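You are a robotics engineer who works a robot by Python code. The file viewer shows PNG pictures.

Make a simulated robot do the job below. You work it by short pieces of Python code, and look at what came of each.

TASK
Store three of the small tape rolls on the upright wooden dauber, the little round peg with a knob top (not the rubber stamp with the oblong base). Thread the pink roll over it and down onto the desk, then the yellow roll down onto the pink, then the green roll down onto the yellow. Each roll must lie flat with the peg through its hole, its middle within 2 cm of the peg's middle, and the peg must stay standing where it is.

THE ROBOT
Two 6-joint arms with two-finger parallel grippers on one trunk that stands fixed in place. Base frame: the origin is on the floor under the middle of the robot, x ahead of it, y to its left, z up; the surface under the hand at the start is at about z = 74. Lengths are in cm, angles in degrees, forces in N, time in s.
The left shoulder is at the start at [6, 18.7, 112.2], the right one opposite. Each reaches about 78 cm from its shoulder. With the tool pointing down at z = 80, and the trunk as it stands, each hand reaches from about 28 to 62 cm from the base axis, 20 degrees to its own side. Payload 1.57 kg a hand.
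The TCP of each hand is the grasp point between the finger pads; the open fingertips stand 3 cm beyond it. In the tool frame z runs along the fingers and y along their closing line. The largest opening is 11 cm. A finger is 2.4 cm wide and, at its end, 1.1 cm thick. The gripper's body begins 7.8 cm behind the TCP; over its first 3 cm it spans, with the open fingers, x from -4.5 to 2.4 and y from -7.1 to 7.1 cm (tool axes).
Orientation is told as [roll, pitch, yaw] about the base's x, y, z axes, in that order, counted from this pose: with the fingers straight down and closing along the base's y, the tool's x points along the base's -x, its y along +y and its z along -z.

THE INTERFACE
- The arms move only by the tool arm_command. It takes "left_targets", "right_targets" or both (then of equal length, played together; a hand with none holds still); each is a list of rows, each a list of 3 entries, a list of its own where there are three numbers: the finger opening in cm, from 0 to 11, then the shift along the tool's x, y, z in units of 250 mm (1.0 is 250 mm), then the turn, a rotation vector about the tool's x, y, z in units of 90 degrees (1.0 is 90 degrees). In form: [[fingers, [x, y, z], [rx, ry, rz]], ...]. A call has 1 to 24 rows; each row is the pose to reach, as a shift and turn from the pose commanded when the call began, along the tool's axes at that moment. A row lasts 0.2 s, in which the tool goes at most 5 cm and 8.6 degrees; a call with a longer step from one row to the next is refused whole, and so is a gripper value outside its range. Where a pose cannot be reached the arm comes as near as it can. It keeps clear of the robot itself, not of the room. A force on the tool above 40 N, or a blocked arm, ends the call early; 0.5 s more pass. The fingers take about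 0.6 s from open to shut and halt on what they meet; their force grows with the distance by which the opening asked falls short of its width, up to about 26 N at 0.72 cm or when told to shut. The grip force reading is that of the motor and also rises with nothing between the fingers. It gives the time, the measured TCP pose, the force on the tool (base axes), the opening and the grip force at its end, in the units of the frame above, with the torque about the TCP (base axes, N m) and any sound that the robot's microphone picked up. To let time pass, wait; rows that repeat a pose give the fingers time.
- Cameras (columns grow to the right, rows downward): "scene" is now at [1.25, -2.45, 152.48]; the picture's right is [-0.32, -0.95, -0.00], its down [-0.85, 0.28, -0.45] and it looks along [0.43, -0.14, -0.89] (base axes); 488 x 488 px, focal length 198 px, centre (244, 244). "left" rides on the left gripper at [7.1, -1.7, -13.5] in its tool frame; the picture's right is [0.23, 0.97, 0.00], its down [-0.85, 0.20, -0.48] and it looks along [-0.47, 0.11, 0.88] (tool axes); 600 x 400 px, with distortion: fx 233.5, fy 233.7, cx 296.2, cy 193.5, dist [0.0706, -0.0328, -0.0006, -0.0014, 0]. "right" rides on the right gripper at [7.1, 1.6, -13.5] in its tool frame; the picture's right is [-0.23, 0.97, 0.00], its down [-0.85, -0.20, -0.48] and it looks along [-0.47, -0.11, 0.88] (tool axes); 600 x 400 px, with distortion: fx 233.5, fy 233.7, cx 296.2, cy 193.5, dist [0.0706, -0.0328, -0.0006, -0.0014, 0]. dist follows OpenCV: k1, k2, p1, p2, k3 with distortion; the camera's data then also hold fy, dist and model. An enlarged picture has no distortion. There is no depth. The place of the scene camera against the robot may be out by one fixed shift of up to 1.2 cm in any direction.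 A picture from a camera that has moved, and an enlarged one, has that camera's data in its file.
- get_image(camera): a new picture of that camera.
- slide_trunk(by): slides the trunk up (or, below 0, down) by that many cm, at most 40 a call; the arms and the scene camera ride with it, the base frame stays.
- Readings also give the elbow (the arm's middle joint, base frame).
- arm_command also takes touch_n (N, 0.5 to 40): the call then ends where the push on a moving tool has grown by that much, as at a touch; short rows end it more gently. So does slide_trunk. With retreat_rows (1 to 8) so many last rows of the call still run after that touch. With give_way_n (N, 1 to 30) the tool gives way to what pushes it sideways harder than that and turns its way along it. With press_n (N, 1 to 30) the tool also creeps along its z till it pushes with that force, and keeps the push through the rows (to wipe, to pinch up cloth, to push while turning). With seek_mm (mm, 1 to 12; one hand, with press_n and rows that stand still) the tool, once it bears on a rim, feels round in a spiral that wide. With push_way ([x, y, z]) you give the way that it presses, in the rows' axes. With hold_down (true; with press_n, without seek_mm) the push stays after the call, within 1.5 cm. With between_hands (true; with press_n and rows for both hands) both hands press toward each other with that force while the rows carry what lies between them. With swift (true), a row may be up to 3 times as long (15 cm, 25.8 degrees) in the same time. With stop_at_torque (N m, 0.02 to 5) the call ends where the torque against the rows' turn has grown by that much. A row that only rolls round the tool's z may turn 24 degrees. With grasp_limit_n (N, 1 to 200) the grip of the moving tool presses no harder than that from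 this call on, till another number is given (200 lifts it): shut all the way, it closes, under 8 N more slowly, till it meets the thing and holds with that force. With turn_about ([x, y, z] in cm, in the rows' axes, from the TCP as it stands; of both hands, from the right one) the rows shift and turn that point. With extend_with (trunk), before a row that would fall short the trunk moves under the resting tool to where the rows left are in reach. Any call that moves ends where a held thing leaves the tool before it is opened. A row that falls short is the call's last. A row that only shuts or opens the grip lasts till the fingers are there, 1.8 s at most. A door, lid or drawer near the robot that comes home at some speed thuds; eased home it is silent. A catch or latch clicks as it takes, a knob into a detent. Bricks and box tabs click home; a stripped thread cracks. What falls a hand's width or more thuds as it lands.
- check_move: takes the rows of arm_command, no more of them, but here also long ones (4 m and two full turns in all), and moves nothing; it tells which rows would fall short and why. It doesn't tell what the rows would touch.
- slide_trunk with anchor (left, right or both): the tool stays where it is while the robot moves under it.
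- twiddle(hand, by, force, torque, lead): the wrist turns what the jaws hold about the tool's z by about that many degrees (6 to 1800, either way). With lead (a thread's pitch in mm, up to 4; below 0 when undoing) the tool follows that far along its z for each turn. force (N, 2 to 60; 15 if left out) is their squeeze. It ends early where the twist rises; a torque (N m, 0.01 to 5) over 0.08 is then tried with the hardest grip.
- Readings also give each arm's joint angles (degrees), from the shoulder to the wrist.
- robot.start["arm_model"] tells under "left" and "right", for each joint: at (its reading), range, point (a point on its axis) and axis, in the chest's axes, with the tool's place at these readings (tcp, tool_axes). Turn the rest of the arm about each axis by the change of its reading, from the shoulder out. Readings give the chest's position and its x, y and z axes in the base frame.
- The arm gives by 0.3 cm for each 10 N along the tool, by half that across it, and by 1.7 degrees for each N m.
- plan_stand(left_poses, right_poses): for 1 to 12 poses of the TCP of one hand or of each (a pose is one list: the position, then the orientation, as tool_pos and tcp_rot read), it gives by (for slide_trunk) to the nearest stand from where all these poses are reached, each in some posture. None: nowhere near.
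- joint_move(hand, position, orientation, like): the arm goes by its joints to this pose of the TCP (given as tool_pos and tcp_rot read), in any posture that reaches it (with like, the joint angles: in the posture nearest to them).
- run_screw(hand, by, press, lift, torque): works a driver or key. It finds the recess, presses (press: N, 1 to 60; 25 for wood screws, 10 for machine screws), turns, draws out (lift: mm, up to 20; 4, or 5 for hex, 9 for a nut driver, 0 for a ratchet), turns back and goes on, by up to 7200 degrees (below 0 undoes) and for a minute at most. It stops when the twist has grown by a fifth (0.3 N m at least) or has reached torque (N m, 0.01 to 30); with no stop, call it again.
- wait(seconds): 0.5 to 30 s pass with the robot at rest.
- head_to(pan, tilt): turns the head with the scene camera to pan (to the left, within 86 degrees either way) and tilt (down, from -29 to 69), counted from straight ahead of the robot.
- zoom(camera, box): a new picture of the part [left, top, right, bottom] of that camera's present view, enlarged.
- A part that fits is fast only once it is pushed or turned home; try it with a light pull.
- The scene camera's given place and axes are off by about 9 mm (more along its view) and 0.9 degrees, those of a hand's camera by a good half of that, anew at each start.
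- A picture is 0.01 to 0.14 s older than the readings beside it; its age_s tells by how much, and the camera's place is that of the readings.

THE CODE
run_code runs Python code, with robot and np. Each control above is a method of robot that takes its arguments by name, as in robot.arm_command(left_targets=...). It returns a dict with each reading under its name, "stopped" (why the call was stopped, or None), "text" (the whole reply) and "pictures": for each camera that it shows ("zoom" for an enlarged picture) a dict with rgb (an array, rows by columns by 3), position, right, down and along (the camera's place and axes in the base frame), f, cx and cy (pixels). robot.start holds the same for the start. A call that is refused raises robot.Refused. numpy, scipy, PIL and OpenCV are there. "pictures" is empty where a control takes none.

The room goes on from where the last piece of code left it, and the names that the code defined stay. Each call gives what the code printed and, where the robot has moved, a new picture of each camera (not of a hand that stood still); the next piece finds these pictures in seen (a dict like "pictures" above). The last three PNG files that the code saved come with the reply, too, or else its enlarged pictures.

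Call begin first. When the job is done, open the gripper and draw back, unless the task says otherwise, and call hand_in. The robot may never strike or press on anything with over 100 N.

Request:
begin()

```text
The code runs in /workdir/runs/start0.
clock: 0.0
left_tool_pos: [39.76, 8.53, 102.9]
left_tcp_rot: [0.0, 0.2, -0.1]
left_ft_force: [-0.4, 0.4, 0.3]
left_moment: [-0.02, -0.01, 0.03]
left_gripper_width: 11.0
left_grip_force: 0.0
left_joint angles: [-16.8, 18.6, 0.0, 104.3, 0.0, 57.0, 16.8]
left_elbow: [17.73, 15.45, 138.15]
right_tool_pos: [41.54, -31.75, 106.72]
right_tcp_rot: [0.1, 0.2, 0.0]
right_ft_force: [0.0, -1.0, -0.4]
right_moment: [0.02, 0.0, 0.0]
right_gripper_width: 11.0
right_grip_force: 0.1
right_joint angles: [20.0, 20.9, 0.0, 91.8, 0.0, 67.3, -20.0]
right_elbow: [18.52, -23.29, 137.45]
trunk travel left (down, up): [-65.0, 34.0]
chest position: [0.13, -0.03, 112.12]
chest axes: [[1.0, 0.0, -0.0011], [0.0, 1.0, 0.0006], [0.0011, -0.0006, 1.0]]
head pan, tilt: [-18.4, 62.9]
at 0 s; pictures: scene, right, left
```

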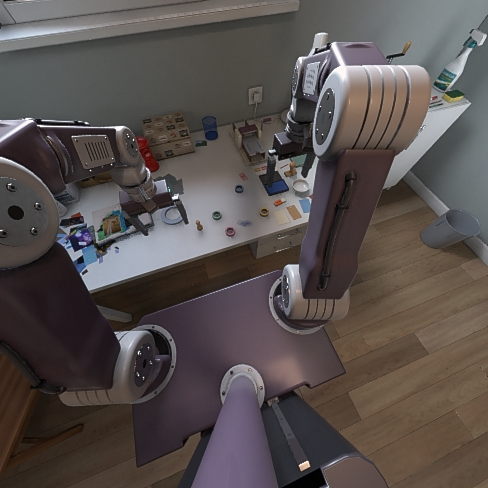

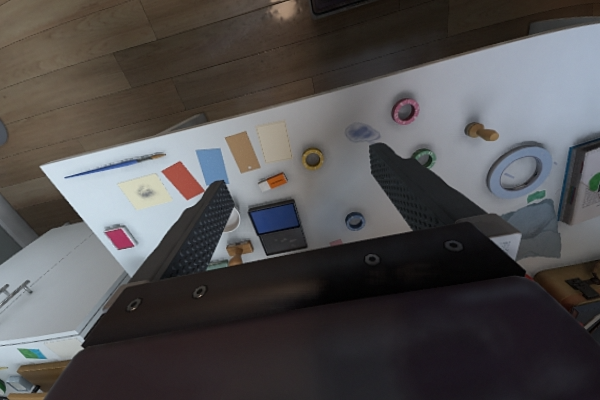

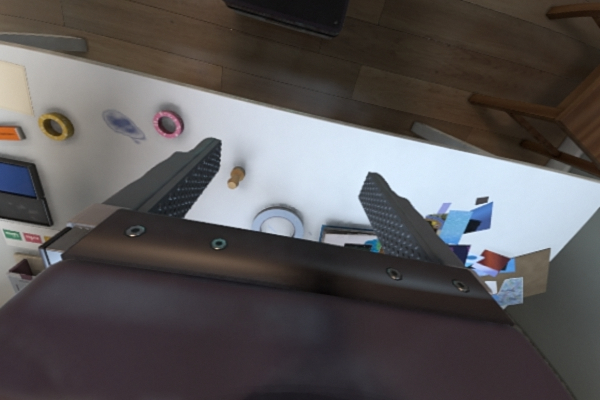

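```python
print(robot.start.keys())
for k,v in robot.start['pictures'].items():
    print(k,{a:(b if a!='rgb' else b.shape) for a,b in v.items()})
print(robot.start['arm_model'])
z1=robot.zoom(camera='scene',box=[180,165,300,265])
z2=robot.zoom(camera='right',box=[380,80,530,200])
z3=robot.zoom(camera='left',box=[130,90,280,210])
```

```text
dict_keys(['stopped', 'text', 'clock', 'left_tool_pos', 'left_tcp_rot', 'left_ft_force', 'left_moment', 'left_gripper_width', 'left_grip_force', 'left_joint angles', 'left_elbow', 'right_tool_pos', 'right_tcp_rot', 'right_ft_force', 'right_moment', 'right_gripper_width', 'right_grip_force', 'right_joint angles', 'right_elbow', 'trunk travel left (down, up)', 'chest position', 'chest axes', 'head pan, tilt', 'pictures', 'arm_model'])
scene {'position': array([  1.25,  -2.45, 152.48]), 'right': array([-3.154e-01, -9.490e-01, -2.000e-04]), 'down': array([-0.8451,  0.2809, -0.4549]), 'along': array([ 0.4317, -0.1433, -0.8905]), 'f': 198.3, 'cx': 244.0, 'cy': 244.0, 'age_s': 0.014, 'rgb': (488, 488, 3)}
right {'position': array([ 34.5 , -30.13, 120.22]), 'right': array([0.2271, 0.9739, 0.    ]), 'down': array([ 0.8558, -0.1996,  0.4773]), 'along': array([ 0.4648, -0.1084, -0.8788]), 'f': 233.5, 'cx': 296.2, 'cy': 193.5, 'fy': 233.7, 'dist': array([ 0.0706, -0.0328, -0.0006, -0.0014,  0.    ]), 'model': 'radial', 'age_s': 0.014, 'rgb': (400, 600, 3)}
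left {'position': array([ 32.69,   6.77, 116.52]), 'right': array([-2.275e-01,  9.738e-01,  5.000e-04]), 'down': array([0.856 , 0.1998, 0.4768]), 'along': array([ 0.4642,  0.1088, -0.879 ]), 'f': 233.5, 'cx': 296.2, 'cy': 193.5, 'fy': 233.7, 'dist': array([ 0.0706, -0.0328, -0.0006, -0.0014,  0.    ]), 'model': 'radial', 'age_s': 0.039, 'rgb': (400, 600, 3)}
{'left': {'at': [-16.79, 18.64, 0.0, 104.34, 0.03, 57.01, 16.76], 'range': [[-129.0, 129.0], [-18.0, 155.0], [0.0, 0.0], [2.0, 147.0], [-164.0, 164.0], [-55.0, 115.0], [-172.0, 172.0]], 'point': [[5.89, 18.8, -9.97], [5.87, 18.81, 0.03], [8.49, 18.02, 8.15], [17.62, 15.27, 26.05], [25.82, 12.8, 24.48], [39.55, 8.65, 15.19], [39.56, 8.64, 8.19]], 'axis': [[-0.0011, 0.0006, 1.0], [0.2888, 0.9574, -0.0003], [0.0, 0.0, 0.0], [0.2888, 0.9574, -0.0003], [-0.8037, 0.2426, 0.5434], [0.2886, 0.9575, -0.0007], [-0.001, 0.001, 1.0]], 'slides': [False, False, False, False, False, False, False], 'tcp': [39.58, 8.63, -9.11], 'tool_axes': [[-1.0, 0.0001, -0.001], [0.0001, 1.0, -0.001], [0.001, -0.001, -1.0]]}, 'right': {'at': [19.95, 20.91, 0.0, 91.77, 0.0, 67.32, -19.96], 'range': [[-129.0, 129.0], [-18.0, 155.0], [0.0, 0.0], [2.0, 147.0], [-164.0, 164.0], [-55.0, 115.0], [-172.0, 172.0]], 'point': [[5.89, -18.67, -9.95], [5.87, -18.67, 0.05], [8.74, -19.71, 8.06], [18.36, -23.2, 25.56], [26.55, -26.17, 25.55], [41.38, -31.55, 18.99], [41.38, -31.56, 11.99]], 'axis': [[0.0011, -0.0006, -1.0], [0.3413, 0.94, -0.0002], [0.0, 0.0, 0.0], [0.3413, 0.94, -0.0002], [0.8677, -0.3151, -0.3844], [0.3413, 0.94, -0.0002], [0.0011, -0.0006, -1.0]], 'slides': [False, False, False, False, False, False, False], 'tcp': [41.4, -31.57, -5.31], 'tool_axes': [[-1.0, -0.0001, -0.0011], [-0.0001, 1.0, -0.0006], [0.0011, -0.0006, -1.0]]}}
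at 0 s; pictures: 002_zoom.png, 003_zoom.png, 004_zoom.png
```

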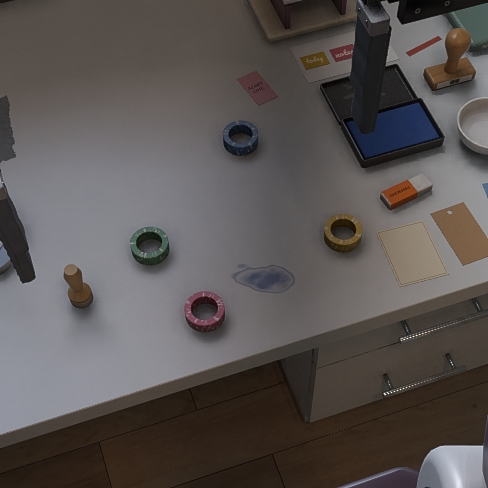

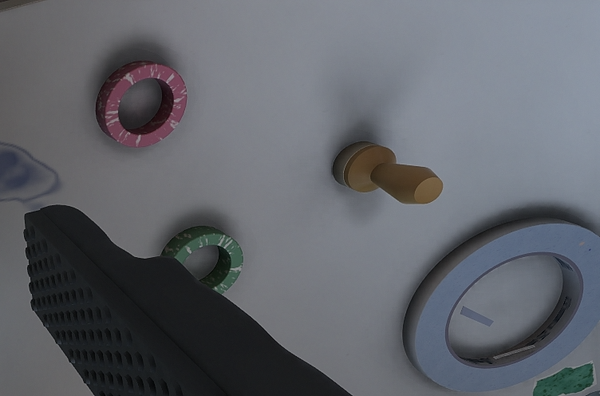

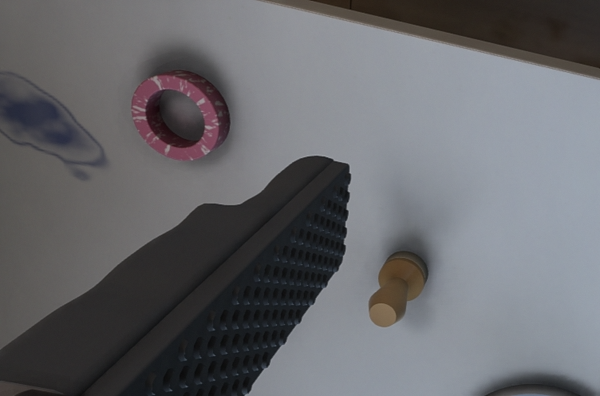

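```python
import cv2
from scipy.spatial.transform import Rotation as Rot
from PIL import Image
def ray(p,u,v):
    fx=p['f'];fy=p.get('fy',fx)
    if 'dist' in p and p.get('dist') is not None and np.any(np.array(p['dist'])!=0):
        K=np.array([[fx,0,p['cx']],[0,fy,p['cy']],[0,0,1.]])
        x,y=cv2.undistortPoints(np.array([[[u,v]]],float),K,np.array(p['dist'],float))[0,0]
    else:
        x=(u-p['cx'])/fx;y=(v-p['cy'])/fy
    d=np.array(p['along'])+x*np.array(p['right'])+y*np.array(p['down'])
    return np.array(p['position'],float),d/np.linalg.norm(d)
def onz(p,u,v,z):
    o,d=ray(p,u,v);return o+d*(z-o[2])/d[2]
def tri(obs):
    A=np.zeros((3,3));b=np.zeros(3);rs=[]
    for p,u,v in obs:
        o,d=ray(p,u,v);M=np.eye(3)-np.outer(d,d);A+=M;b+=M@o;rs.append((o,M))
    X=np.linalg.solve(A,b)
    return X,[round(float(np.linalg.norm(M@(X-o))),2) for o,M in rs]
def proj(p,X):
    X=np.atleast_2d(X)-np.array(p['position'])
    x=X@np.array(p['right']);y=X@np.array(p['down']);z=X@np.array(p['along'])
    x=x/z;y=y/z
    if p.get('dist') is not None:
        k1,k2,p1,p2,k3=p['dist'];r2=x*x+y*y;f=1+k1*r2+k2*r2*r2+k3*r2**3
        x,y=x*f+2*p1*x*y+p2*(r2+2*x*x),y*f+p1*(r2+2*y*y)+2*p2*x*y
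    return np.stack([p['cx']+p['f']*x,p['cy']+p.get('fy',p['f'])*y],1)
S=z1['pictures']['zoom'];Rr=z2['pictures']['zoom'];L=z3['pictures']['zoom']
print({a:b for a,b in Rr.items() if a!='rgb'})
print('pink',tri([(S,204.5,309),(Rr,146,105),(L,175,116)]),tri([(Rr,146,105),(L,175,116)]))
print('pegtop',tri([(S,72,269),(Rr,428,190),(L,382,315)]),tri([(Rr,428,190),(L,382,315)]))
print('pegbase top',tri([(Rr,371,169),(L,401,279)]))
print('green',tri([(S,149,243),(Rr,206,264)]))
for n,u,v in [('pink',204.5,309),('green',149,243),('yellow',343,230),('blue',240,135)]:
    print(n,onz(S,u,v,75.5))
```

```text
{'position': array([ 34.5 , -30.13, 120.22]), 'right': array([0.2271, 0.9739, 0.    ]), 'down': array([ 0.8558, -0.1996,  0.4773]), 'along': array([ 0.4648, -0.1084, -0.8788]), 'f': 786.6, 'cx': -219.8, 'cy': 374.0, 'age_s': 0.014}
pink (array([ 46.54865961, -11.89909173,  75.45918066]), [0.89, 0.47, 0.48]) (array([ 46.43414242, -12.39913839,  75.45956196]), [0.0, 0.0])
pegtop (array([53.21729595,  0.62025275, 79.73508976]), [0.96, 0.42, 0.63]) (array([5.29645638e+01, 1.82521642e-02, 7.99399306e+01]), [0.09, 0.09])
pegbase top (array([5.29529459e+01, 1.98212213e-02, 7.54427743e+01]), [0.05, 0.05])
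green (array([58.16205806, -7.75849044, 73.52265175]), [0.53, 0.53])
pink [ 46.7761146  -11.04104417  75.5       ]
green [57.33415918 -7.47179545 75.5       ]
yellow [ 51.96128785 -29.484701    75.5       ]
blue [ 69.65063669 -22.48708001  75.5       ]
at 0 s; pictures: none, as the robot has not moved
```

```python
R0=np.diag([-1.,1,-1])
def rpy2R(r): return Rot.from_euler('xyz',r,degrees=True).as_matrix()@R0
def R2rpy(R): return Rot.from_matrix(R@R0.T).as_euler('xyz',degrees=True)
st=dict(robot.start)
grip={'left':11.,'right':11.}
def upd(r):
    for k,v in r.items():
        if k not in('pictures',): st[k]=v
    return r
def pose(h): return np.array(st[h+'_tool_pos'],float),rpy2R(st[h+'_tcp_rot'])
def rows_to(h,pos=None,rpy=None,g=None,step=4.0,astep=7.0,hold=0,n=None):
    p,R=pose(h)
    pos=p if pos is None else np.array(pos,float)
    Rt=R if rpy is None else rpy2R(rpy)
    d=R.T@(pos-p);rv=Rot.from_matrix(R.T@Rt).as_rotvec(degrees=True)
    if n is None: n=int(max(1,np.ceil(np.linalg.norm(d)/step),np.ceil(np.linalg.norm(rv)/astep)))
    g=grip[h] if g is None else g
    rows=[[float(g),(d*(i/n)/25).tolist(),(rv*(i/n)/90).tolist()] for i in range(1,n+1)]
    return rows+[rows[-1]]*hold
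def show(h):
    print(h,'pos',st[h+'_tool_pos'],'rot',st[h+'_tcp_rot'],'F',st[h+'_ft_force'],'w',st[h+'_gripper_width'],'gf',st[h+'_grip_force'],'stopped',st.get('stopped'))
def move(h,pos=None,rpy=None,g=None,step=4.0,astep=7.0,hold=0,quiet=False,n=None,**kw):
    rows=rows_to(h,pos,rpy,g,step,astep,hold,n)
    while len(rows)>24:
        r=upd(robot.arm_command(**{h+'_targets':rows[:20]},**kw))
        if g is not None: grip[h]=g
        if r['stopped']:
            show(h);return r
        rows=rows_to(h,pos,rpy,g,step,astep,hold)
    r=upd(robot.arm_command(**{h+'_targets':rows},**kw))
    if g is not None: grip[h]=g
    if not quiet: show(h)
    return r
def chk(h,pos,rpy):
    print(robot.check_move(**{h+'_targets':rows_to(h,pos,rpy,step=10,astep=15)})['text'])
chk('left',[45,30,100],[0,0,0])
r=move('left',[45,30,100],[0,0,0]);print(r['text'])
chk('right',[50,-6,90],[0,0,0])
r=move('right',[50,-6,90],[0,0,0]);print(r['text'])
```

```text
every row is in reach
left pos [45.08, 30.09, 100.04] rot [0.0, 0.2, -0.1] F [0.2, 0.0, -0.2] w 11.0 gf 0.0 stopped None
clock: 2.1
left_tool_pos: [45.08, 30.09, 100.04]
left_tcp_rot: [0.0, 0.2, -0.1]
left_ft_force: [0.2, 0.0, -0.2]
left_moment: [0.0, 0.01, -0.01]
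left_gripper_width: 11.0
left_grip_force: 0.0
left_joint angles: [16.3, 30.9, 0.0, 91.6, 0.0, 57.6, -16.3]
left_elbow: [22.75, 23.7, 135.03]
right_tool_pos: [41.57, -31.7, 106.74]
right_tcp_rot: [0.1, 0.2, 0.0]
right_ft_force: [-0.8, -0.2, 0.8]
right_moment: [0.03, 0.01, 0.01]
right_gripper_width: 11.0
right_grip_force: 0.1
right_joint angles: [20.0, 21.0, 0.0, 91.7, 0.0, 67.4, -20.0]
right_elbow: [18.52, -23.29, 137.45]
left joints allow a turn about the tool's z of: [150.0, -190.0]
trunk travel left (down, up): [-65.0, 34.0]
chest position: [0.18, 0.04, 112.15]
chest axes: [[1.0, 0.0, -0.0014], [0.0, 1.0, -0.0001], [0.0014, 0.0001, 1.0]]
head pan, tilt: [-18.4, 62.9]
every row is in reach
right pos [49.96, -5.91, 89.88] rot [-0.1, -0.1, 0.1] F [0.5, 0.0, 0.6] w 11.0 gf 0.0 stopped None
clock: 4.7
left_tool_pos: [45.04, 30.13, 100.09]
left_tcp_rot: [0.0, 0.2, -0.1]
left_ft_force: [0.8, 0.1, 0.5]
left_moment: [-0.03, 0.02, 0.03]
left_gripper_width: 11.0
left_grip_force: 0.0
left_joint angles: [16.3, 30.6, 0.0, 91.8, 0.0, 57.6, -16.3]
left_elbow: [22.61, 23.45, 134.94]
right_tool_pos: [49.96, -5.91, 89.88]
right_tcp_rot: [-0.1, -0.1, 0.1]
right_ft_force: [0.5, 0.0, 0.6]
right_moment: [0.01, 0.0, -0.04]
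right_gripper_width: 11.0
right_grip_force: 0.0
right_joint angles: [-16.4, 50.4, 0.0, 79.8, -0.1, 49.7, 16.5]
right_elbow: [29.17, -11.92, 127.77]
right joints allow a turn about the tool's z of: [150.0, -190.0]
trunk travel left (down, up): [-65.0, 34.0]
chest position: [0.2, 0.07, 112.09]
chest axes: [[1.0, 0.0001, -0.0019], [-0.0001, 1.0, -0.0008], [0.0019, 0.0008, 1.0]]
head pan, tilt: [-18.4, 62.9]
at 5 s; pictures: scene, right, left
```

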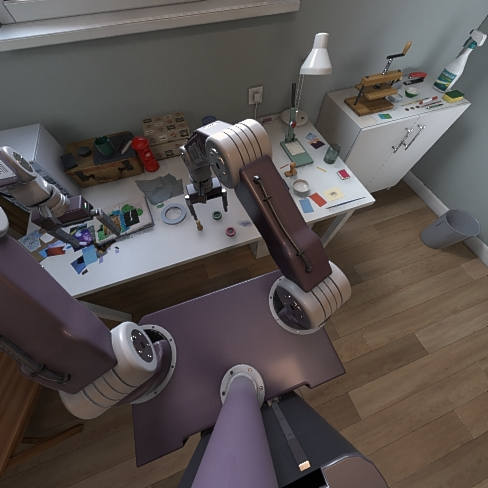

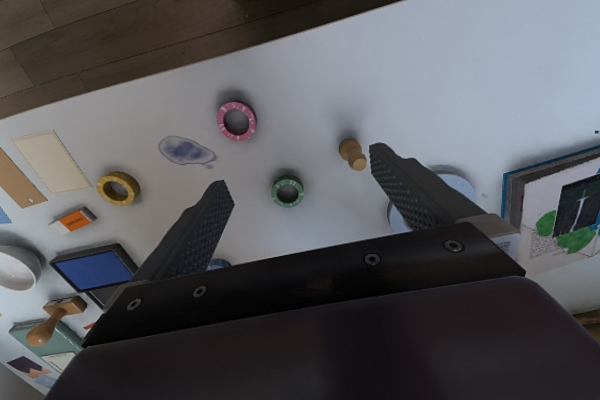

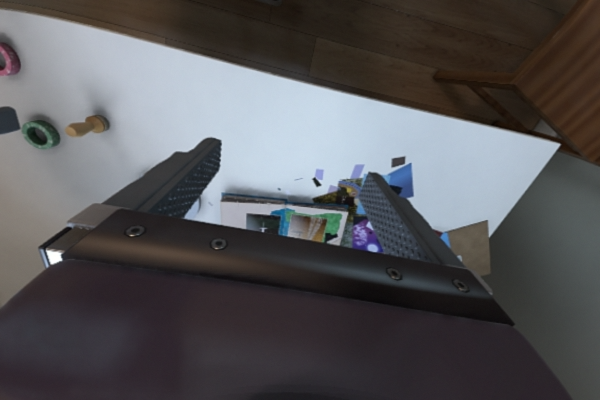

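```python
def zoomat(cam,X,w=100):
    im=robot.get_image(camera=cam)['pictures'][cam]
    u,v=proj(im,X)[0]
    H,W=im['rgb'].shape[:2];h=w*H/W
    l=min(max(u-w/2,0),W-w);t=min(max(v-h/2,0),H-h)
    return robot.zoom(camera=cam,box=[int(round(l)),int(round(t)),int(round(l+w)),int(round(t+h))])['pictures']['zoom']
def save(p,name): Image.fromarray(p['rgb'] if isinstance(p,dict) else p).save(name)
V={}
V['peg1']=zoomat('right',[53,0,77]);V['pink1']=zoomat('right',[46.4,-12.4,75]);V['green1']=zoomat('right',[57,-8,75]);V['yel1']=zoomat('right',[52,-30,75])
save(V['peg1'],'a.png');save(V['pink1'],'b.png');save(V['green1'],'c.png')
print({a:b for a,b in V['peg1'].items() if a!='rgb'})
```

```text
{'position': array([ 42.71,  -4.31, 103.28]), 'right': array([ 0.2278,  0.9737, -0.0014]), 'down': array([ 0.8539, -0.1991,  0.4808]), 'along': array([ 0.4678, -0.1108, -0.8768]), 'f': 1408.2, 'cx': -39.0, 'cy': 439.9, 'age_s': 0.012}
at 5 s; pictures: a.png, b.png, c.png
```

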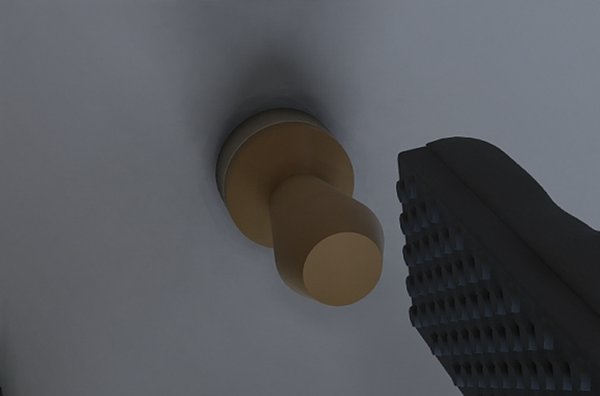

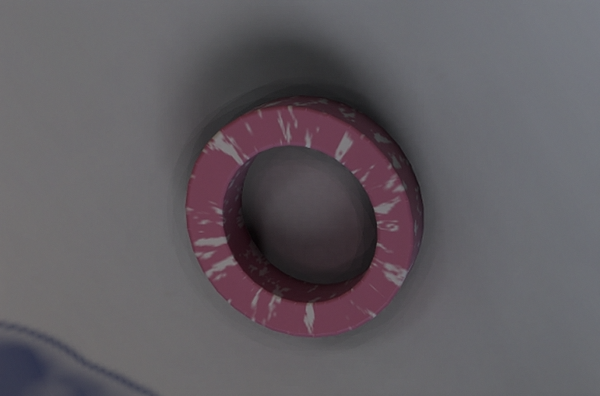

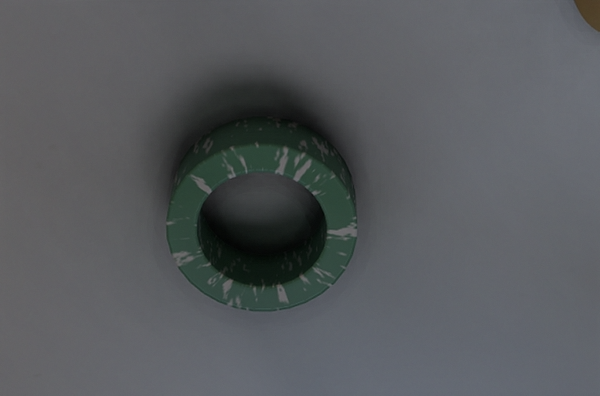

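```python
move('right',[44,-2,88],[0,0,0],hold=2)
V['peg2']=zoomat('right',[53,0,77]);V['pink2']=zoomat('right',[46.4,-12.4,75])
move('right',[57,-3,88],[0,0,0],hold=2)
V['peg3']=zoomat('right',[53,0,77]);V['pink3']=zoomat('right',[46.4,-12.4,75]);V['green3']=zoomat('right',[57,-8,75])
move('right',[46,-12.4,86],[0,0,0],hold=2)
V['peg4']=zoomat('right',[53,0,77]);V['pink4']=zoomat('right',[46.4,-12.4,75]);V['green4']=zoomat('right',[57,-8,75]);V['yel4']=zoomat('right',[52,-30,75])
def mosaic(ps,nc=2):
    ims=[p['rgb'] if isinstance(p,dict) else p for p in ps]
    h=max(i.shape[0] for i in ims);w=max(i.shape[1] for i in ims)
    nr=(len(ims)+nc-1)//nc
    M=np.zeros((h*nr,w*nc,3),np.uint8)
    for k,i in enumerate(ims): M[(k//nc)*h:(k//nc)*h+i.shape[0],(k%nc)*w:(k%nc)*w+i.shape[1]]=i
    return M
save(mosaic([V['peg%d'%i] for i in (1,2,3,4)]),'a.png');save(mosaic([V['pink%d'%i] for i in (1,2,3,4)]),'b.png')
save(mosaic([V[k] for k in ('green3','green4','yel1','yel4')]),'c.png')
```

```text
right pos [43.88, -2.12, 88.17] rot [-0.1, -0.2, 0.1] F [0.0, 0.1, 0.6] w 11.0 gf 0.1 stopped None
right pos [57.06, -2.82, 88.05] rot [-0.1, -0.1, 0.1] F [1.1, 0.1, 1.0] w 11.0 gf 0.1 stopped None
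right pos [45.84, -12.44, 85.8] rot [0.1, 0.4, 0.1] F [0.2, 0.1, -0.2] w 11.0 gf 0.0 stopped None
at 10 s; pictures: scene, right, a.png, b.png, c.png
```

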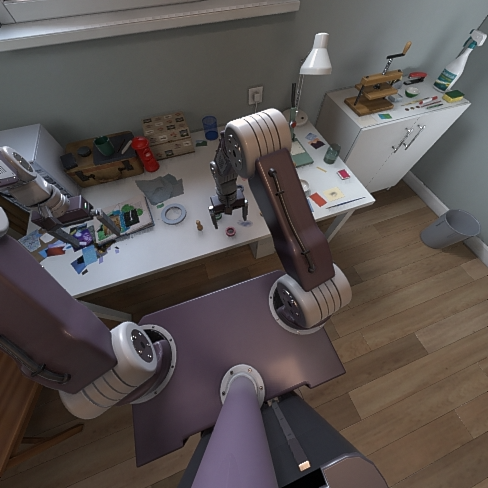

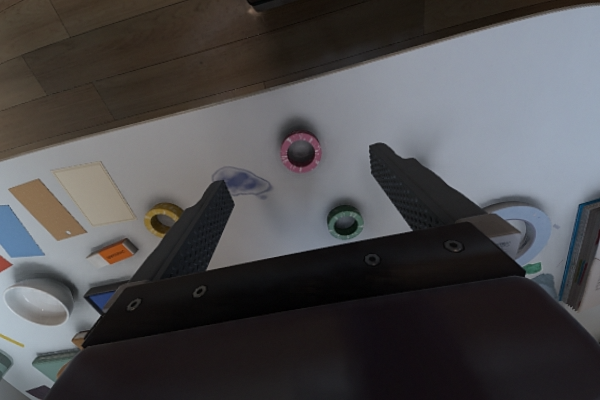

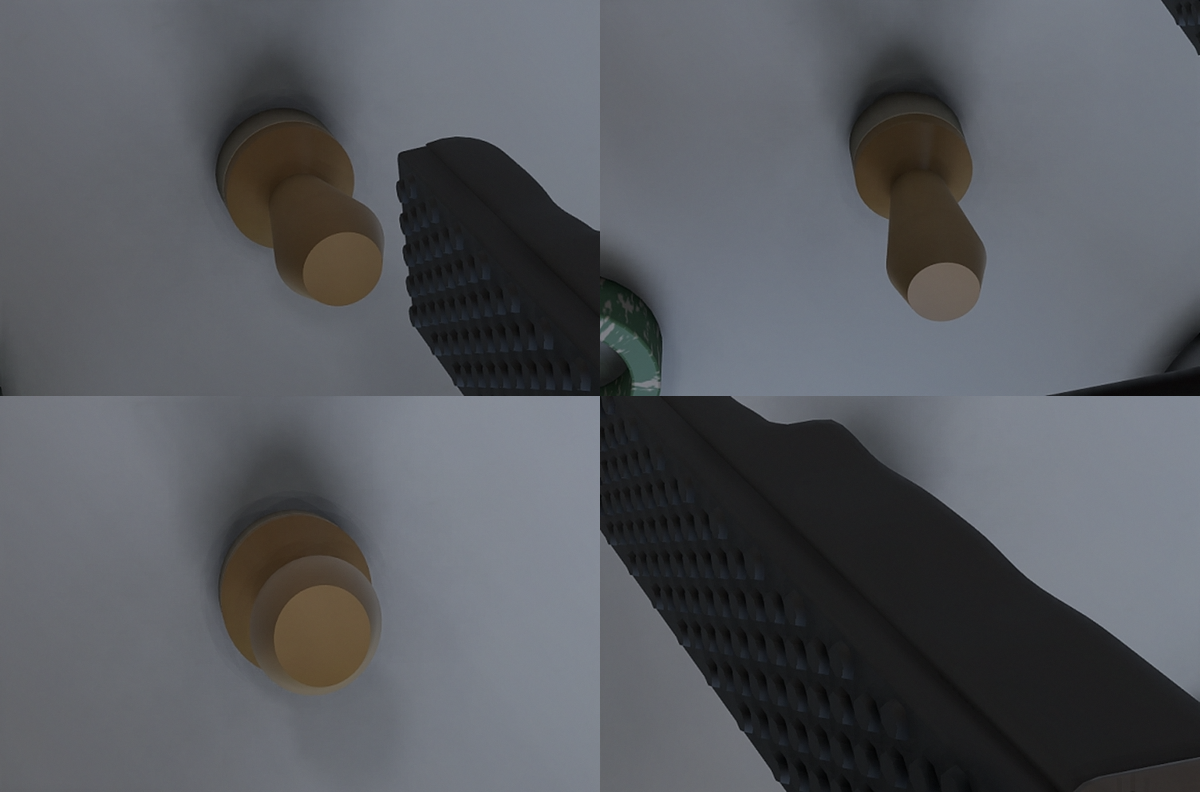

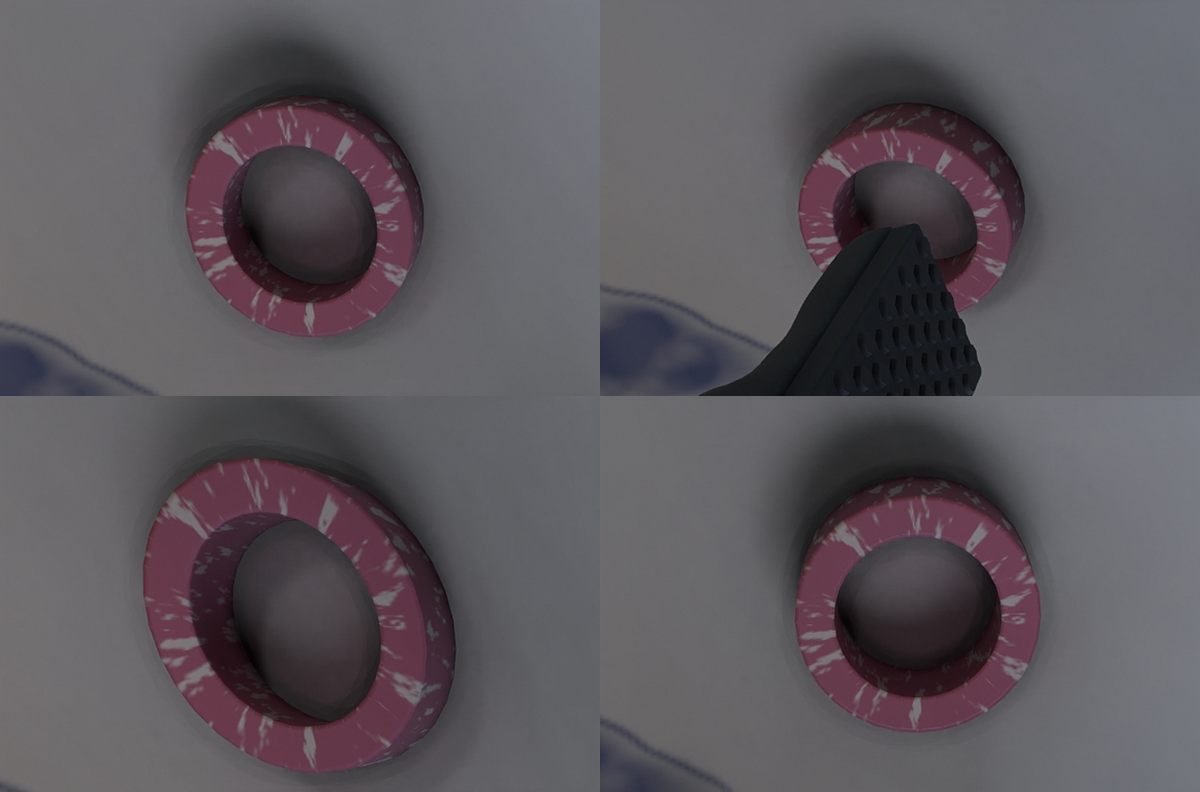

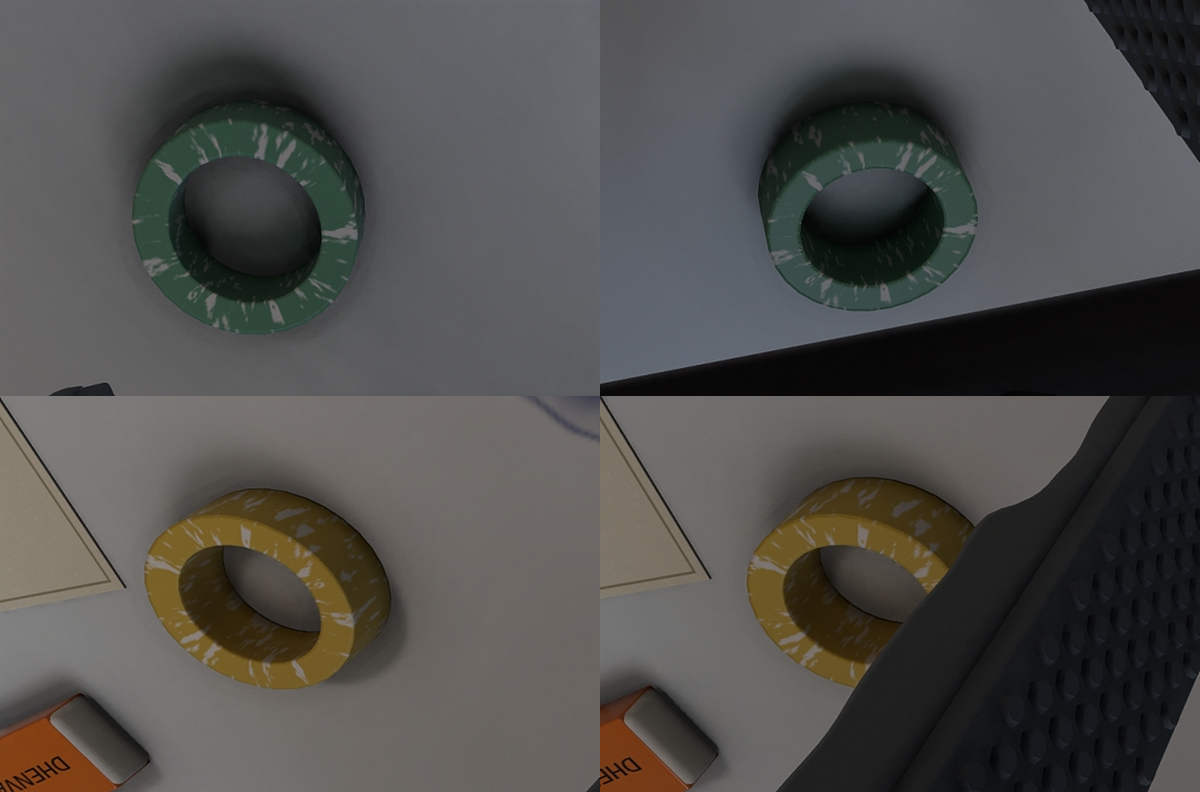

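```python
from scipy.optimize import least_squares
from scipy.ndimage import map_coordinates,gaussian_filter
def circ(c,r,n=90,nrm=None):
    t=np.linspace(0,2*np.pi,n,endpoint=False)
    if nrm is None: a,b=np.array([1.,0,0]),np.array([0,1.,0])
    else:
        nrm=np.array(nrm,float)/np.linalg.norm(nrm);a=np.cross([0,1,0],nrm);a/=np.linalg.norm(a);b=np.cross(nrm,a)
    return np.array(c)+r*(np.cos(t)[:,None]*a+np.sin(t)[:,None]*b)
def backz(p,uv,z):
    uv=np.array(uv,float)
    d=np.array(p['along'])+((uv[:,0]-p['cx'])/p['f'])[:,None]*np.array(p['right'])+((uv[:,1]-p['cy'])/p['f'])[:,None]*np.array(p['down'])
    o=np.array(p['position']);return o+d*((z-o[2])/d[:,2])[:,None]
def fit2(P,sc=0.02):
    P=P[:,:2];A=np.c_[2*P,np.ones(len(P))];s=np.linalg.lstsq(A,(P**2).sum(1),rcond=None)[0]
    x0=[s[0],s[1],np.sqrt(s[2]+s[0]**2+s[1]**2)]
    o=least_squares(lambda x:np.hypot(P[:,0]-x[0],P[:,1]-x[1])-x[2],x0,loss='cauchy',f_scale=sc)
    return o.x,np.median(np.abs(o.fun))
def edges(p,c,r,w=6,n=120,keep=None):
    uv=proj(p,circ(c,r,n));tg=np.roll(uv,-1,0)-np.roll(uv,1,0);nr=np.c_[tg[:,1],-tg[:,0]];nr/=np.linalg.norm(nr,axis=1)[:,None]
    im=gaussian_filter(p['rgb'].astype(float),(1,1,0));s=np.arange(-w,w+.01,.25)
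    Q=uv[:,None,:]+s[None,:,None]*nr[:,None,:]
    I=np.stack([map_coordinates(im[...,k],[Q[...,1]-.5,Q[...,0]-.5],order=1,mode='nearest') for k in range(3)],-1)
    G=np.linalg.norm(np.gradient(I,axis=1),axis=2);j=G.argmax(1)
    ok=(j>1)&(j<len(s)-2)&(G.max(1)>0.25)
    E=Q[np.arange(n),j]
    if keep is not None: ok&=keep(E)
    return E[ok]
def refine(p,pts,z,keep=None,ws=(6,4,3)):
    x,_=fit2(backz(p,pts,z),1)
    for w in ws:
        E=edges(p,[x[0],x[1],z],x[2],w,keep=keep);x,e=fit2(backz(p,E,z))
    return E,x,e
def multi(lst,z0):
    x,_=fit2(backz(lst[0][0],lst[0][1],z0))
    def f(q): return np.concatenate([np.hypot(*(backz(p,E,q[2])[:,:2]-q[:2]).T)-q[3] for p,E in lst])
    o=least_squares(f,[x[0],x[1],z0,x[2]],loss='cauchy',f_scale=.05)
    return o.x.round(3),np.median(np.abs(o.fun)).round(3)
init={('peg1','top'):([(303,272),(345,232),(382,265),(338,305)],80),
('peg2','top'):([(308,293),(346,262),(380,290),(341,320)],80),
('peg3','top'):([(274,243),(324,189),(370,236),(320,291)],80),
('peg1','base'):([(224,190),(295,121),(354,178),(265,246)],75.4),
('peg2','base'):([(254,168),(315,113),(372,168),(285,216)],75.4),
('peg3','base'):([(220,195),(298,117),(371,180),(255,268)],75.4),
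('pink1','in'):([(223,212),(290,145),(377,228),(315,302)],75.4),
('pink3','in'):([(190,195),(265,116),(381,245),(310,330)],75.4),
('pink4','in'):([(235,220),(318,139),(401,220),(318,301)],75.4),
('pink1','out'):([(186,212),(285,105),(414,228),(315,336)],75.4),
('pink3','out'):([(143,180),(245,63),(426,250),(318,376)],75.4),
('pink4','out'):([(195,222),(318,102),(440,220),(318,335)],75.4),
('green1','in'):([(197,228),(262,170),(327,228),(262,286)],75.4),
('green3','in'):([(168,220),(238,156),(321,235),(255,302)],75.4),
('green4','in'):([(200,235),(280,167),(344,220),(265,286)],75.4),
('green1','out'):([(166,228),(262,144),(357,228),(262,311)],75.4),
('green3','out'):([(133,215),(235,120),(357,235),(255,334)],75.4),
('green4','out'):([(168,240),(280,140),(378,218),(262,310)],75.4),
('yel1','in'):([(179,190),(228,149),(320,225),(275,266)],75.4),
('yel1','out'):([(145,182),(215,118),(354,230),(285,292)],75.4)}
ED={}
for k,(pts,z) in init.items():
    E,x,e=refine(V[k[0]],pts,z);ED[k]=E;print(k,x.round(3),round(e,3),len(E))
for nm,pt,ii in [('peg','top',(1,2,3)),('peg','base',(1,2,3)),('pink','in',(1,3,4)),('pink','out',(1,3,4)),('green','in',(1,3,4)),('green','out',(1,3,4))]:
    print(nm,pt,multi([(V[nm+str(i)],ED[(nm+str(i),pt)]) for i in ii],init[(nm+'1',pt)][1]))
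```

```text
('peg1', 'top') [53.321  0.101  0.698] 0.002 113
('peg2', 'top') [53.344  0.357  0.7  ] 0.003 117
('peg3', 'top') [5.3292e+01 3.5000e-02 7.0100e-01] 0.002 119
('peg1', 'base') [53.316  0.067  1.341] 0.015 88
('peg2', 'base') [53.325  0.324  1.377] 0.016 84
('peg3', 'base') [ 5.3271e+01 -1.6000e-02  1.3200e+00] 0.01 85
('pink1', 'in') [ 46.921 -12.433   1.508] 0.003 120
('pink3', 'in') [ 46.783 -12.574   1.513] 0.003 120
('pink4', 'in') [ 46.86  -12.183   1.506] 0.004 120
('pink1', 'out') [ 46.924 -12.436   2.203] 0.008 115
('pink3', 'out') [ 46.786 -12.576   2.22 ] 0.009 114
('pink4', 'out') [ 46.869 -12.186   2.2  ] 0.005 118
('green1', 'in') [57.407 -8.986  1.505] 0.007 119
('green3', 'in') [57.336 -9.127  1.511] 0.004 120
('green4', 'in') [57.36  -8.738  1.505] 0.007 117
('green1', 'out') [57.417 -8.989  2.199] 0.009 116
('green3', 'out') [57.346 -9.128  2.212] 0.009 117
('green4', 'out') [57.388 -8.741  2.179] 0.011 113
('yel1', 'in') [ 51.906 -30.883   1.514] 0.004 120
('yel1', 'out') [ 51.895 -30.883   2.231] 0.008 117
peg top (array([5.3268e+01, 6.2000e-02, 8.0122e+01, 6.9800e-01]), np.float64(0.025))
peg base (array([5.3289e+01, 4.0000e-02, 7.5447e+01, 1.3340e+00]), np.float64(0.039))
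pink in (array([ 46.829, -12.275,  76.   ,   1.477]), np.float64(0.028))
pink out (array([ 46.832, -12.281,  75.98 ,   2.161]), np.float64(0.032))
green in (array([57.17 , -8.926, 75.854,  1.482]), np.float64(0.04))
green out (array([57.179, -8.926, 75.856,  2.162]), np.float64(0.042))
at 10 s; pictures: none, as the robot has not moved
```

```python
chk('left',[57,19,88],[-55,0,0])
chk('left',[55,19,88],[-55,0,-20])
```

```text
left hand would fall short: row 4 (row 4: the arm is stretched; short by 1.6 cm and 4.0 degrees; no clear posture reaches the last pose from here; it does with the tool turned by [11.0, -6.0, 9.0] degrees about the base axes; with extend_with the robot looks for a place from which the rows are in reach)
left hand would fall short: row 4 (row 4: the arm is stretched; short by 4.9 cm and 14.0 degrees; no clear posture reaches the last pose from here; it does with the tool turned by [16.0, -19.0, 18.0] degrees about the base axes; with extend_with the robot looks for a place from which the rows are in reach)
at 10 s; pictures: scene
```

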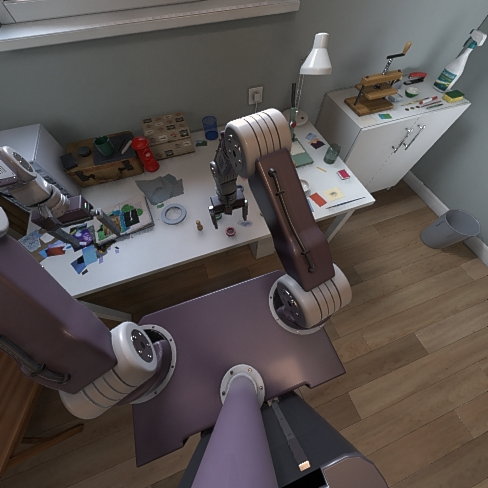

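```python
for p,r in [([52,17,86],[-55,0,10]),([50,16,85],[-60,0,20]),([53,17,87],[-50,0,5]),([48,15,84],[-65,0,25])]:
    chk('left',p,r)
    R=rpy2R(r);print(p,r,'cam',(np.array(p)+R@[7.1,-1.7,-13.5]).round(1))
```

```text
every row is in reach
[52, 17, 86] [-55, 0, 10] cam [43.3 25.7 95.1]
every row is in reach
[50, 16, 85] [-60, 0, 20] cam [39.6 23.8 93.2]
every row is in reach
[53, 17, 87] [-50, 0, 5] cam [45.1 25.6 97. ]
every row is in reach
[48, 15, 84] [-65, 0, 25] cam [36.7 22.4 91.2]
at 10 s; pictures: scene
```

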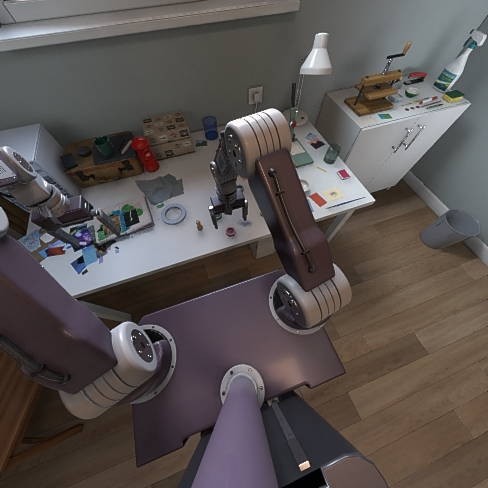

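```python
move('left',[50,20,95],[-55,0,20],g=0.5)
move('left',[50,16,85],[-60,0,20],hold=2)
V['pegL']=zoomat('left',[53,0,77]);save(V['pegL'],'a.png')
print({a:b for a,b in V['pegL'].items() if a!='rgb'})
```

```text
left pos [49.85, 19.88, 95.38] rot [-55.1, -0.3, 20.1] F [-0.7, -0.1, -0.4] w 0.47 gf 0.0 stopped None
left pos [49.95, 15.94, 84.94] rot [-60.2, 0.1, 20.1] F [-0.6, -0.7, -0.2] w 0.47 gf 0.0 stopped None
{'position': array([39.6 , 23.87, 92.93]), 'right': array([-0.3783,  0.3775, -0.8453]), 'down': array([0.628 , 0.7755, 0.0653]), 'along': array([ 0.6801, -0.5061, -0.5304]), 'f': 1410.0, 'cx': 330.5, 'cy': 726.8, 'age_s': 0.025}
at 13 s; pictures: scene, left, a.png
```

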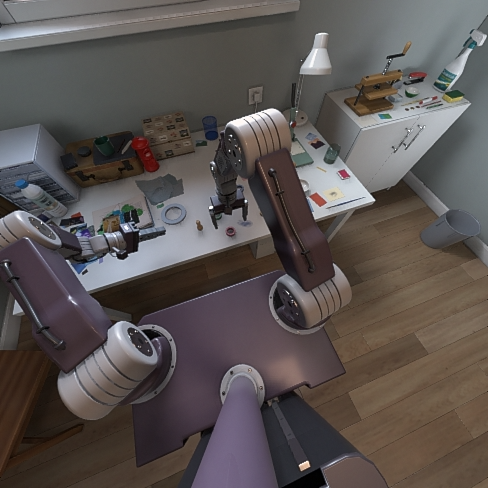

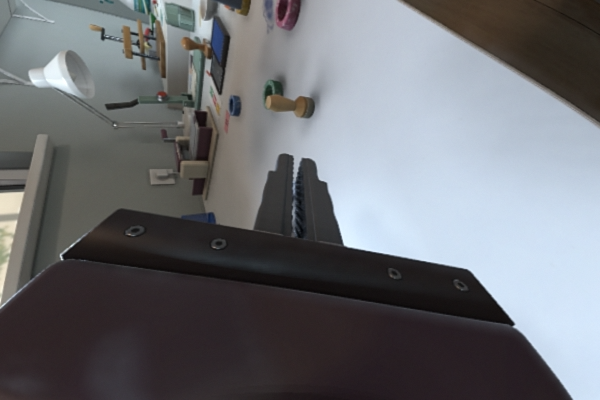

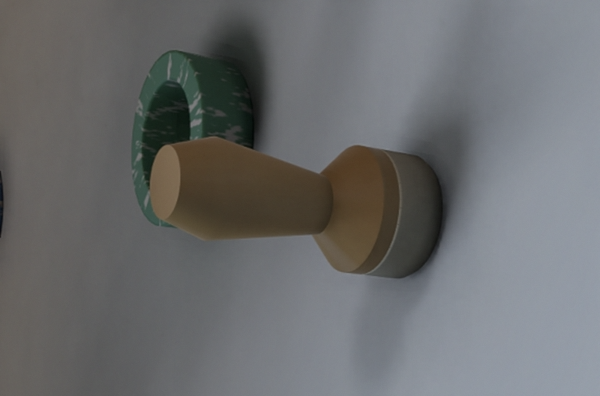

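```python
move('right',[46.85,-12.35,80.0],[0,0,0],g=7,step=2,hold=3)
p=zoomat('right',[46.85,-12.35,76],w=150);V['pink5']=p
def draw(p,curves,pts=[]):
    im=p['rgb'].copy()
    for C,col in curves:
        uv=proj(p,C)
        for u,v in uv: cv2.circle(im,(int(round(u-.5)),int(round(v-.5))),1,col,-1)
    return im
P,R=pose('right')
tips=[P+R@[x,y,3.0] for x in np.linspace(-.6,.6,7) for y in (-3.5,3.5)]
save(draw(p,[(np.array(tips),(255,255,0)),(circ([46.85,-12.35,75.45],1.5,40),(0,255,0))]),'a.png')
```

```text
right pos [47.18, -12.42, 80.01] rot [0.3, 0.0, 0.1] F [0.1, -0.1, -0.3] w 6.98 gf 0.1 stopped None
at 14 s; pictures: scene, right, a.png
```

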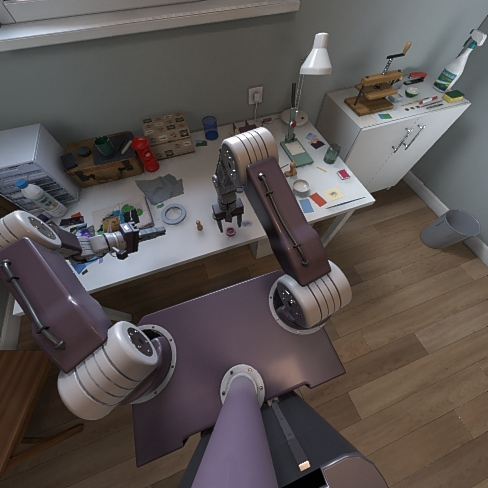

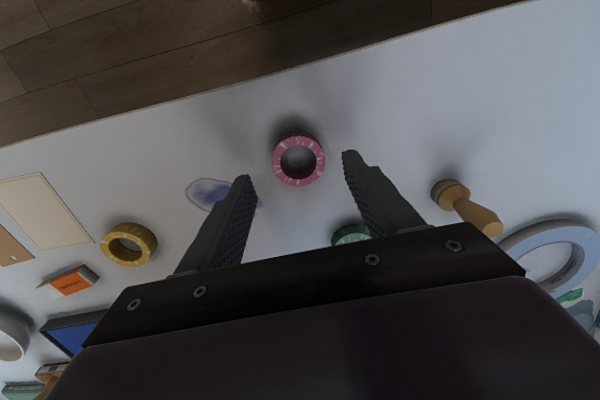

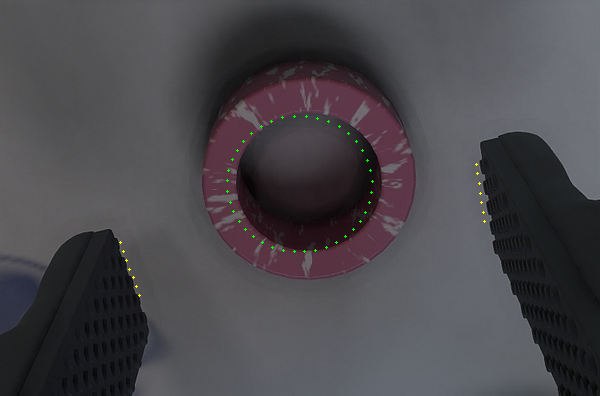

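```python
def fitz(p,E,r,z0):
    x,_=fit2(backz(p,E,z0),.01)
    oz=p['position'][2];z=oz-(oz-z0)*r/x[2]
    x,e=fit2(backz(p,E,z),.01)
    return np.array([x[0],x[1],z]),e
def findring(p,c,r=1.505,ws=(14,7,4,3),keep=None):
    x=[c[0],c[1],r];z=c[2]
    for w in ws:
        E=edges(p,[x[0],x[1],z],x[2],w,keep=keep);x,e=fit2(backz(p,E,z))
    C,e=fitz(p,E,r,z)
    return C,e,E
E,x,e=refine(p,[(237,180),(308,112),(381,178),(310,251)],75.45);C,e=fitz(p,E,1.505,75.45)
P,R=pose('right');print(C,e,'tool',R.T@(C-P))
move('right',[C[0]+0.1,C[1],78.0],[0,0,0],step=1,hold=2)
P,R=pose('right')
r=move('right',[P[0],P[1],76.2],None,step=0.15,touch_n=2.5);print(r['text'])
```

```text
[ 46.80404713 -12.14679782  75.5646585 ] 0.005067695154408636 tool [0.37547547 0.25057852 4.44671447]
right pos [46.9, -12.2, 78.07] rot [-0.2, 0.0, -0.5] F [0.1, 0.1, 0.4] w 6.98 gf 0.0 stopped None
right pos [46.72, -12.26, 77.02] rot [-0.2, 0.0, -0.5] F [0.1, -0.3, -0.4] w 6.98 gf 0.1 stopped stopped in row 10 (right hand): the force on the tool changed by as much as was asked; the commanded pose now lies on the row's line, as far along as the tool got
clock: 18.0
left_tool_pos: [49.97, 15.95, 84.95]
left_tcp_rot: [-60.2, 0.1, 19.9]
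left_ft_force: [0.1, 0.5, 0.6]
left_moment: [0.01, -0.06, -0.03]
left_gripper_width: 0.47
left_grip_force: 0.1
left_joint angles: [24.9, 69.4, 0.0, 88.7, 73.7, 64.2, -65.8]
left_elbow: [31.18, 30.62, 119.12]
right_tool_pos: [46.72, -12.26, 77.02]
right_tcp_rot: [-0.2, 0.0, -0.5]
right_ft_force: [0.1, -0.3, -0.4]
right_moment: [0.01, 0.0, 0.0]
right_gripper_width: 6.98
right_grip_force: 0.1
right_joint angles: [-9.2, 62.5, 0.0, 91.0, -0.4, 26.4, 10.0]
right_elbow: [32.26, -14.28, 122.51]
right joints allow a turn about the tool's z of: [160.0, -180.0]
trunk travel left (down, up): [-65.0, 34.0]
chest position: [0.21, 0.06, 112.08]
chest axes: [[1.0, 0.0, -0.002], [0.0, 1.0, -0.0007], [0.002, 0.0007, 1.0]]
head pan, tilt: [-18.4, 62.9]
stopped in row 10 (right hand): the force on the tool changed by as much as was asked; the commanded pose now lies on the row's line, as far along as the tool got
at 18 s; pictures: scene, right
```

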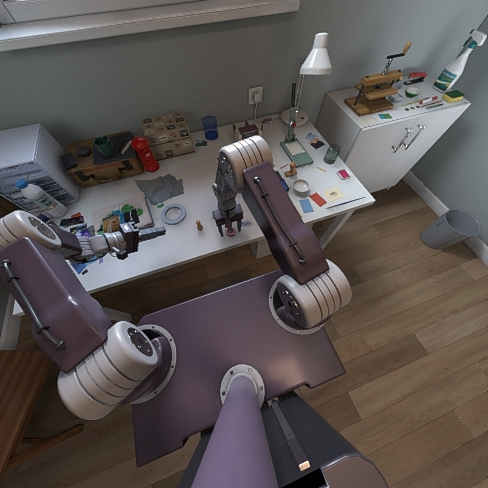

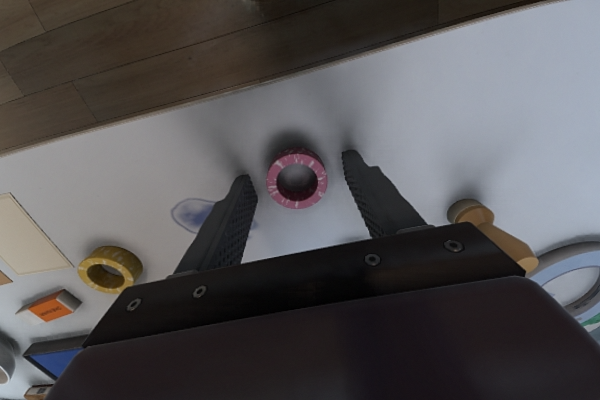

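```python
def rel(h,d,drot=(0,0,0),g=None,n=1,hold=2,quiet=False,**kw):
    # relative shift (base axes) from the commanded pose
    P,R=pose(h);dt=R.T@np.array(d,float);rv=R.T@np.array(drot,float)
    g=grip[h] if g is None else g
    rows=[[float(g),(dt*i/n/25).tolist(),(rv*i/n/90).tolist()] for i in range(1,n+1)]
    rows+= [rows[-1]]*hold
    r=upd(robot.arm_command(**{h+'_targets':rows},**kw));grip[h]=g
    if not quiet: show(h)
    return r
rel('right',[0,0,0.25],g=5.6)
p=zoomat('right',[46.8,-12.15,75.5],w=120)
C,e,E=findring(p,[46.8,-12.15,75.55]);P,R=pose('right');print(C,e,'tool',R.T@(C-P))
save(draw(p,[(circ(C,1.505,40),(0,255,0))]),'a.png')
```

```text
right pos [46.88, -12.16, 77.3] rot [-0.2, 0.0, -0.5] F [-0.6, 0.6, -0.2] w 5.6 gf 0.1 stopped None
[ 46.72822929 -12.20544136  75.40317417] 0.0035235122158825405 tool [ 0.15136839 -0.04014262  1.89697751]
at 19 s; pictures: scene, right, a.png
```

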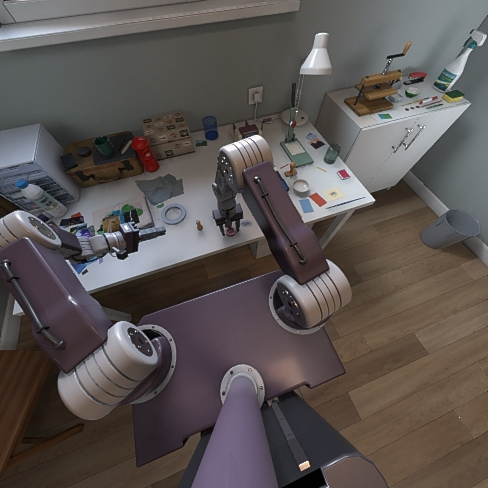

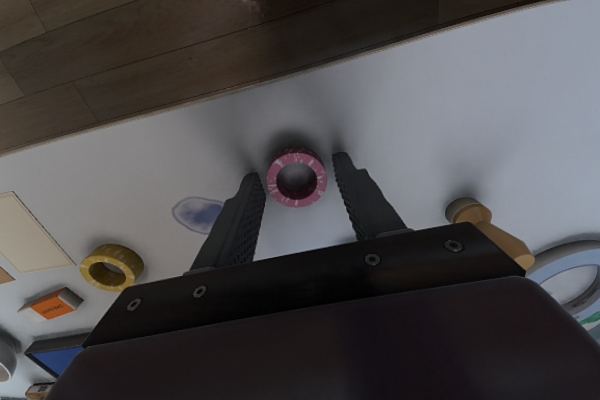

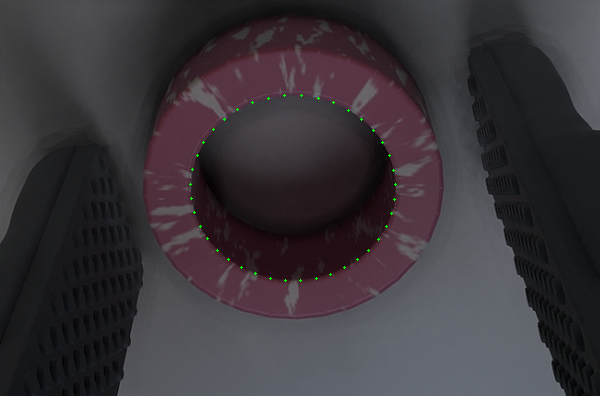

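```python
rel('right',[-0.15,0,0])
r=rel('right',[0,0,0],g=0,hold=6,grasp_limit_n=12)
rel('right',[0,0,2],n=3)
P,R=pose('right')
p=zoomat('right',P+R@[0,0,1.9],w=120)
C,e,E=findring(p,P+R@[0,0,1.9]);print(C,e,'tool',R.T@(C-P))
save(draw(p,[(circ(C,1.505,40),(0,255,0))]),'a.png')
```

```text
right pos [46.85, -12.17, 77.32] rot [-0.2, 0.0, -0.5] F [0.3, 0.1, -0.6] w 5.6 gf 0.1 stopped None
right pos [46.71, -12.2, 77.37] rot [-0.4, -0.3, -0.5] F [1.2, -0.2, 2.5] w 4.32 gf 13.1 stopped None
right pos [46.6, -12.25, 79.32] rot [-0.4, -0.2, -0.5] F [0.6, 0.4, 0.1] w 4.32 gf 13.0 stopped None
[ 46.81593268 -12.17645492  77.35778587] 0.003929512157799131 tool [-0.20843195  0.08912867  1.96237924]
at 23 s; pictures: scene, right, a.png
```

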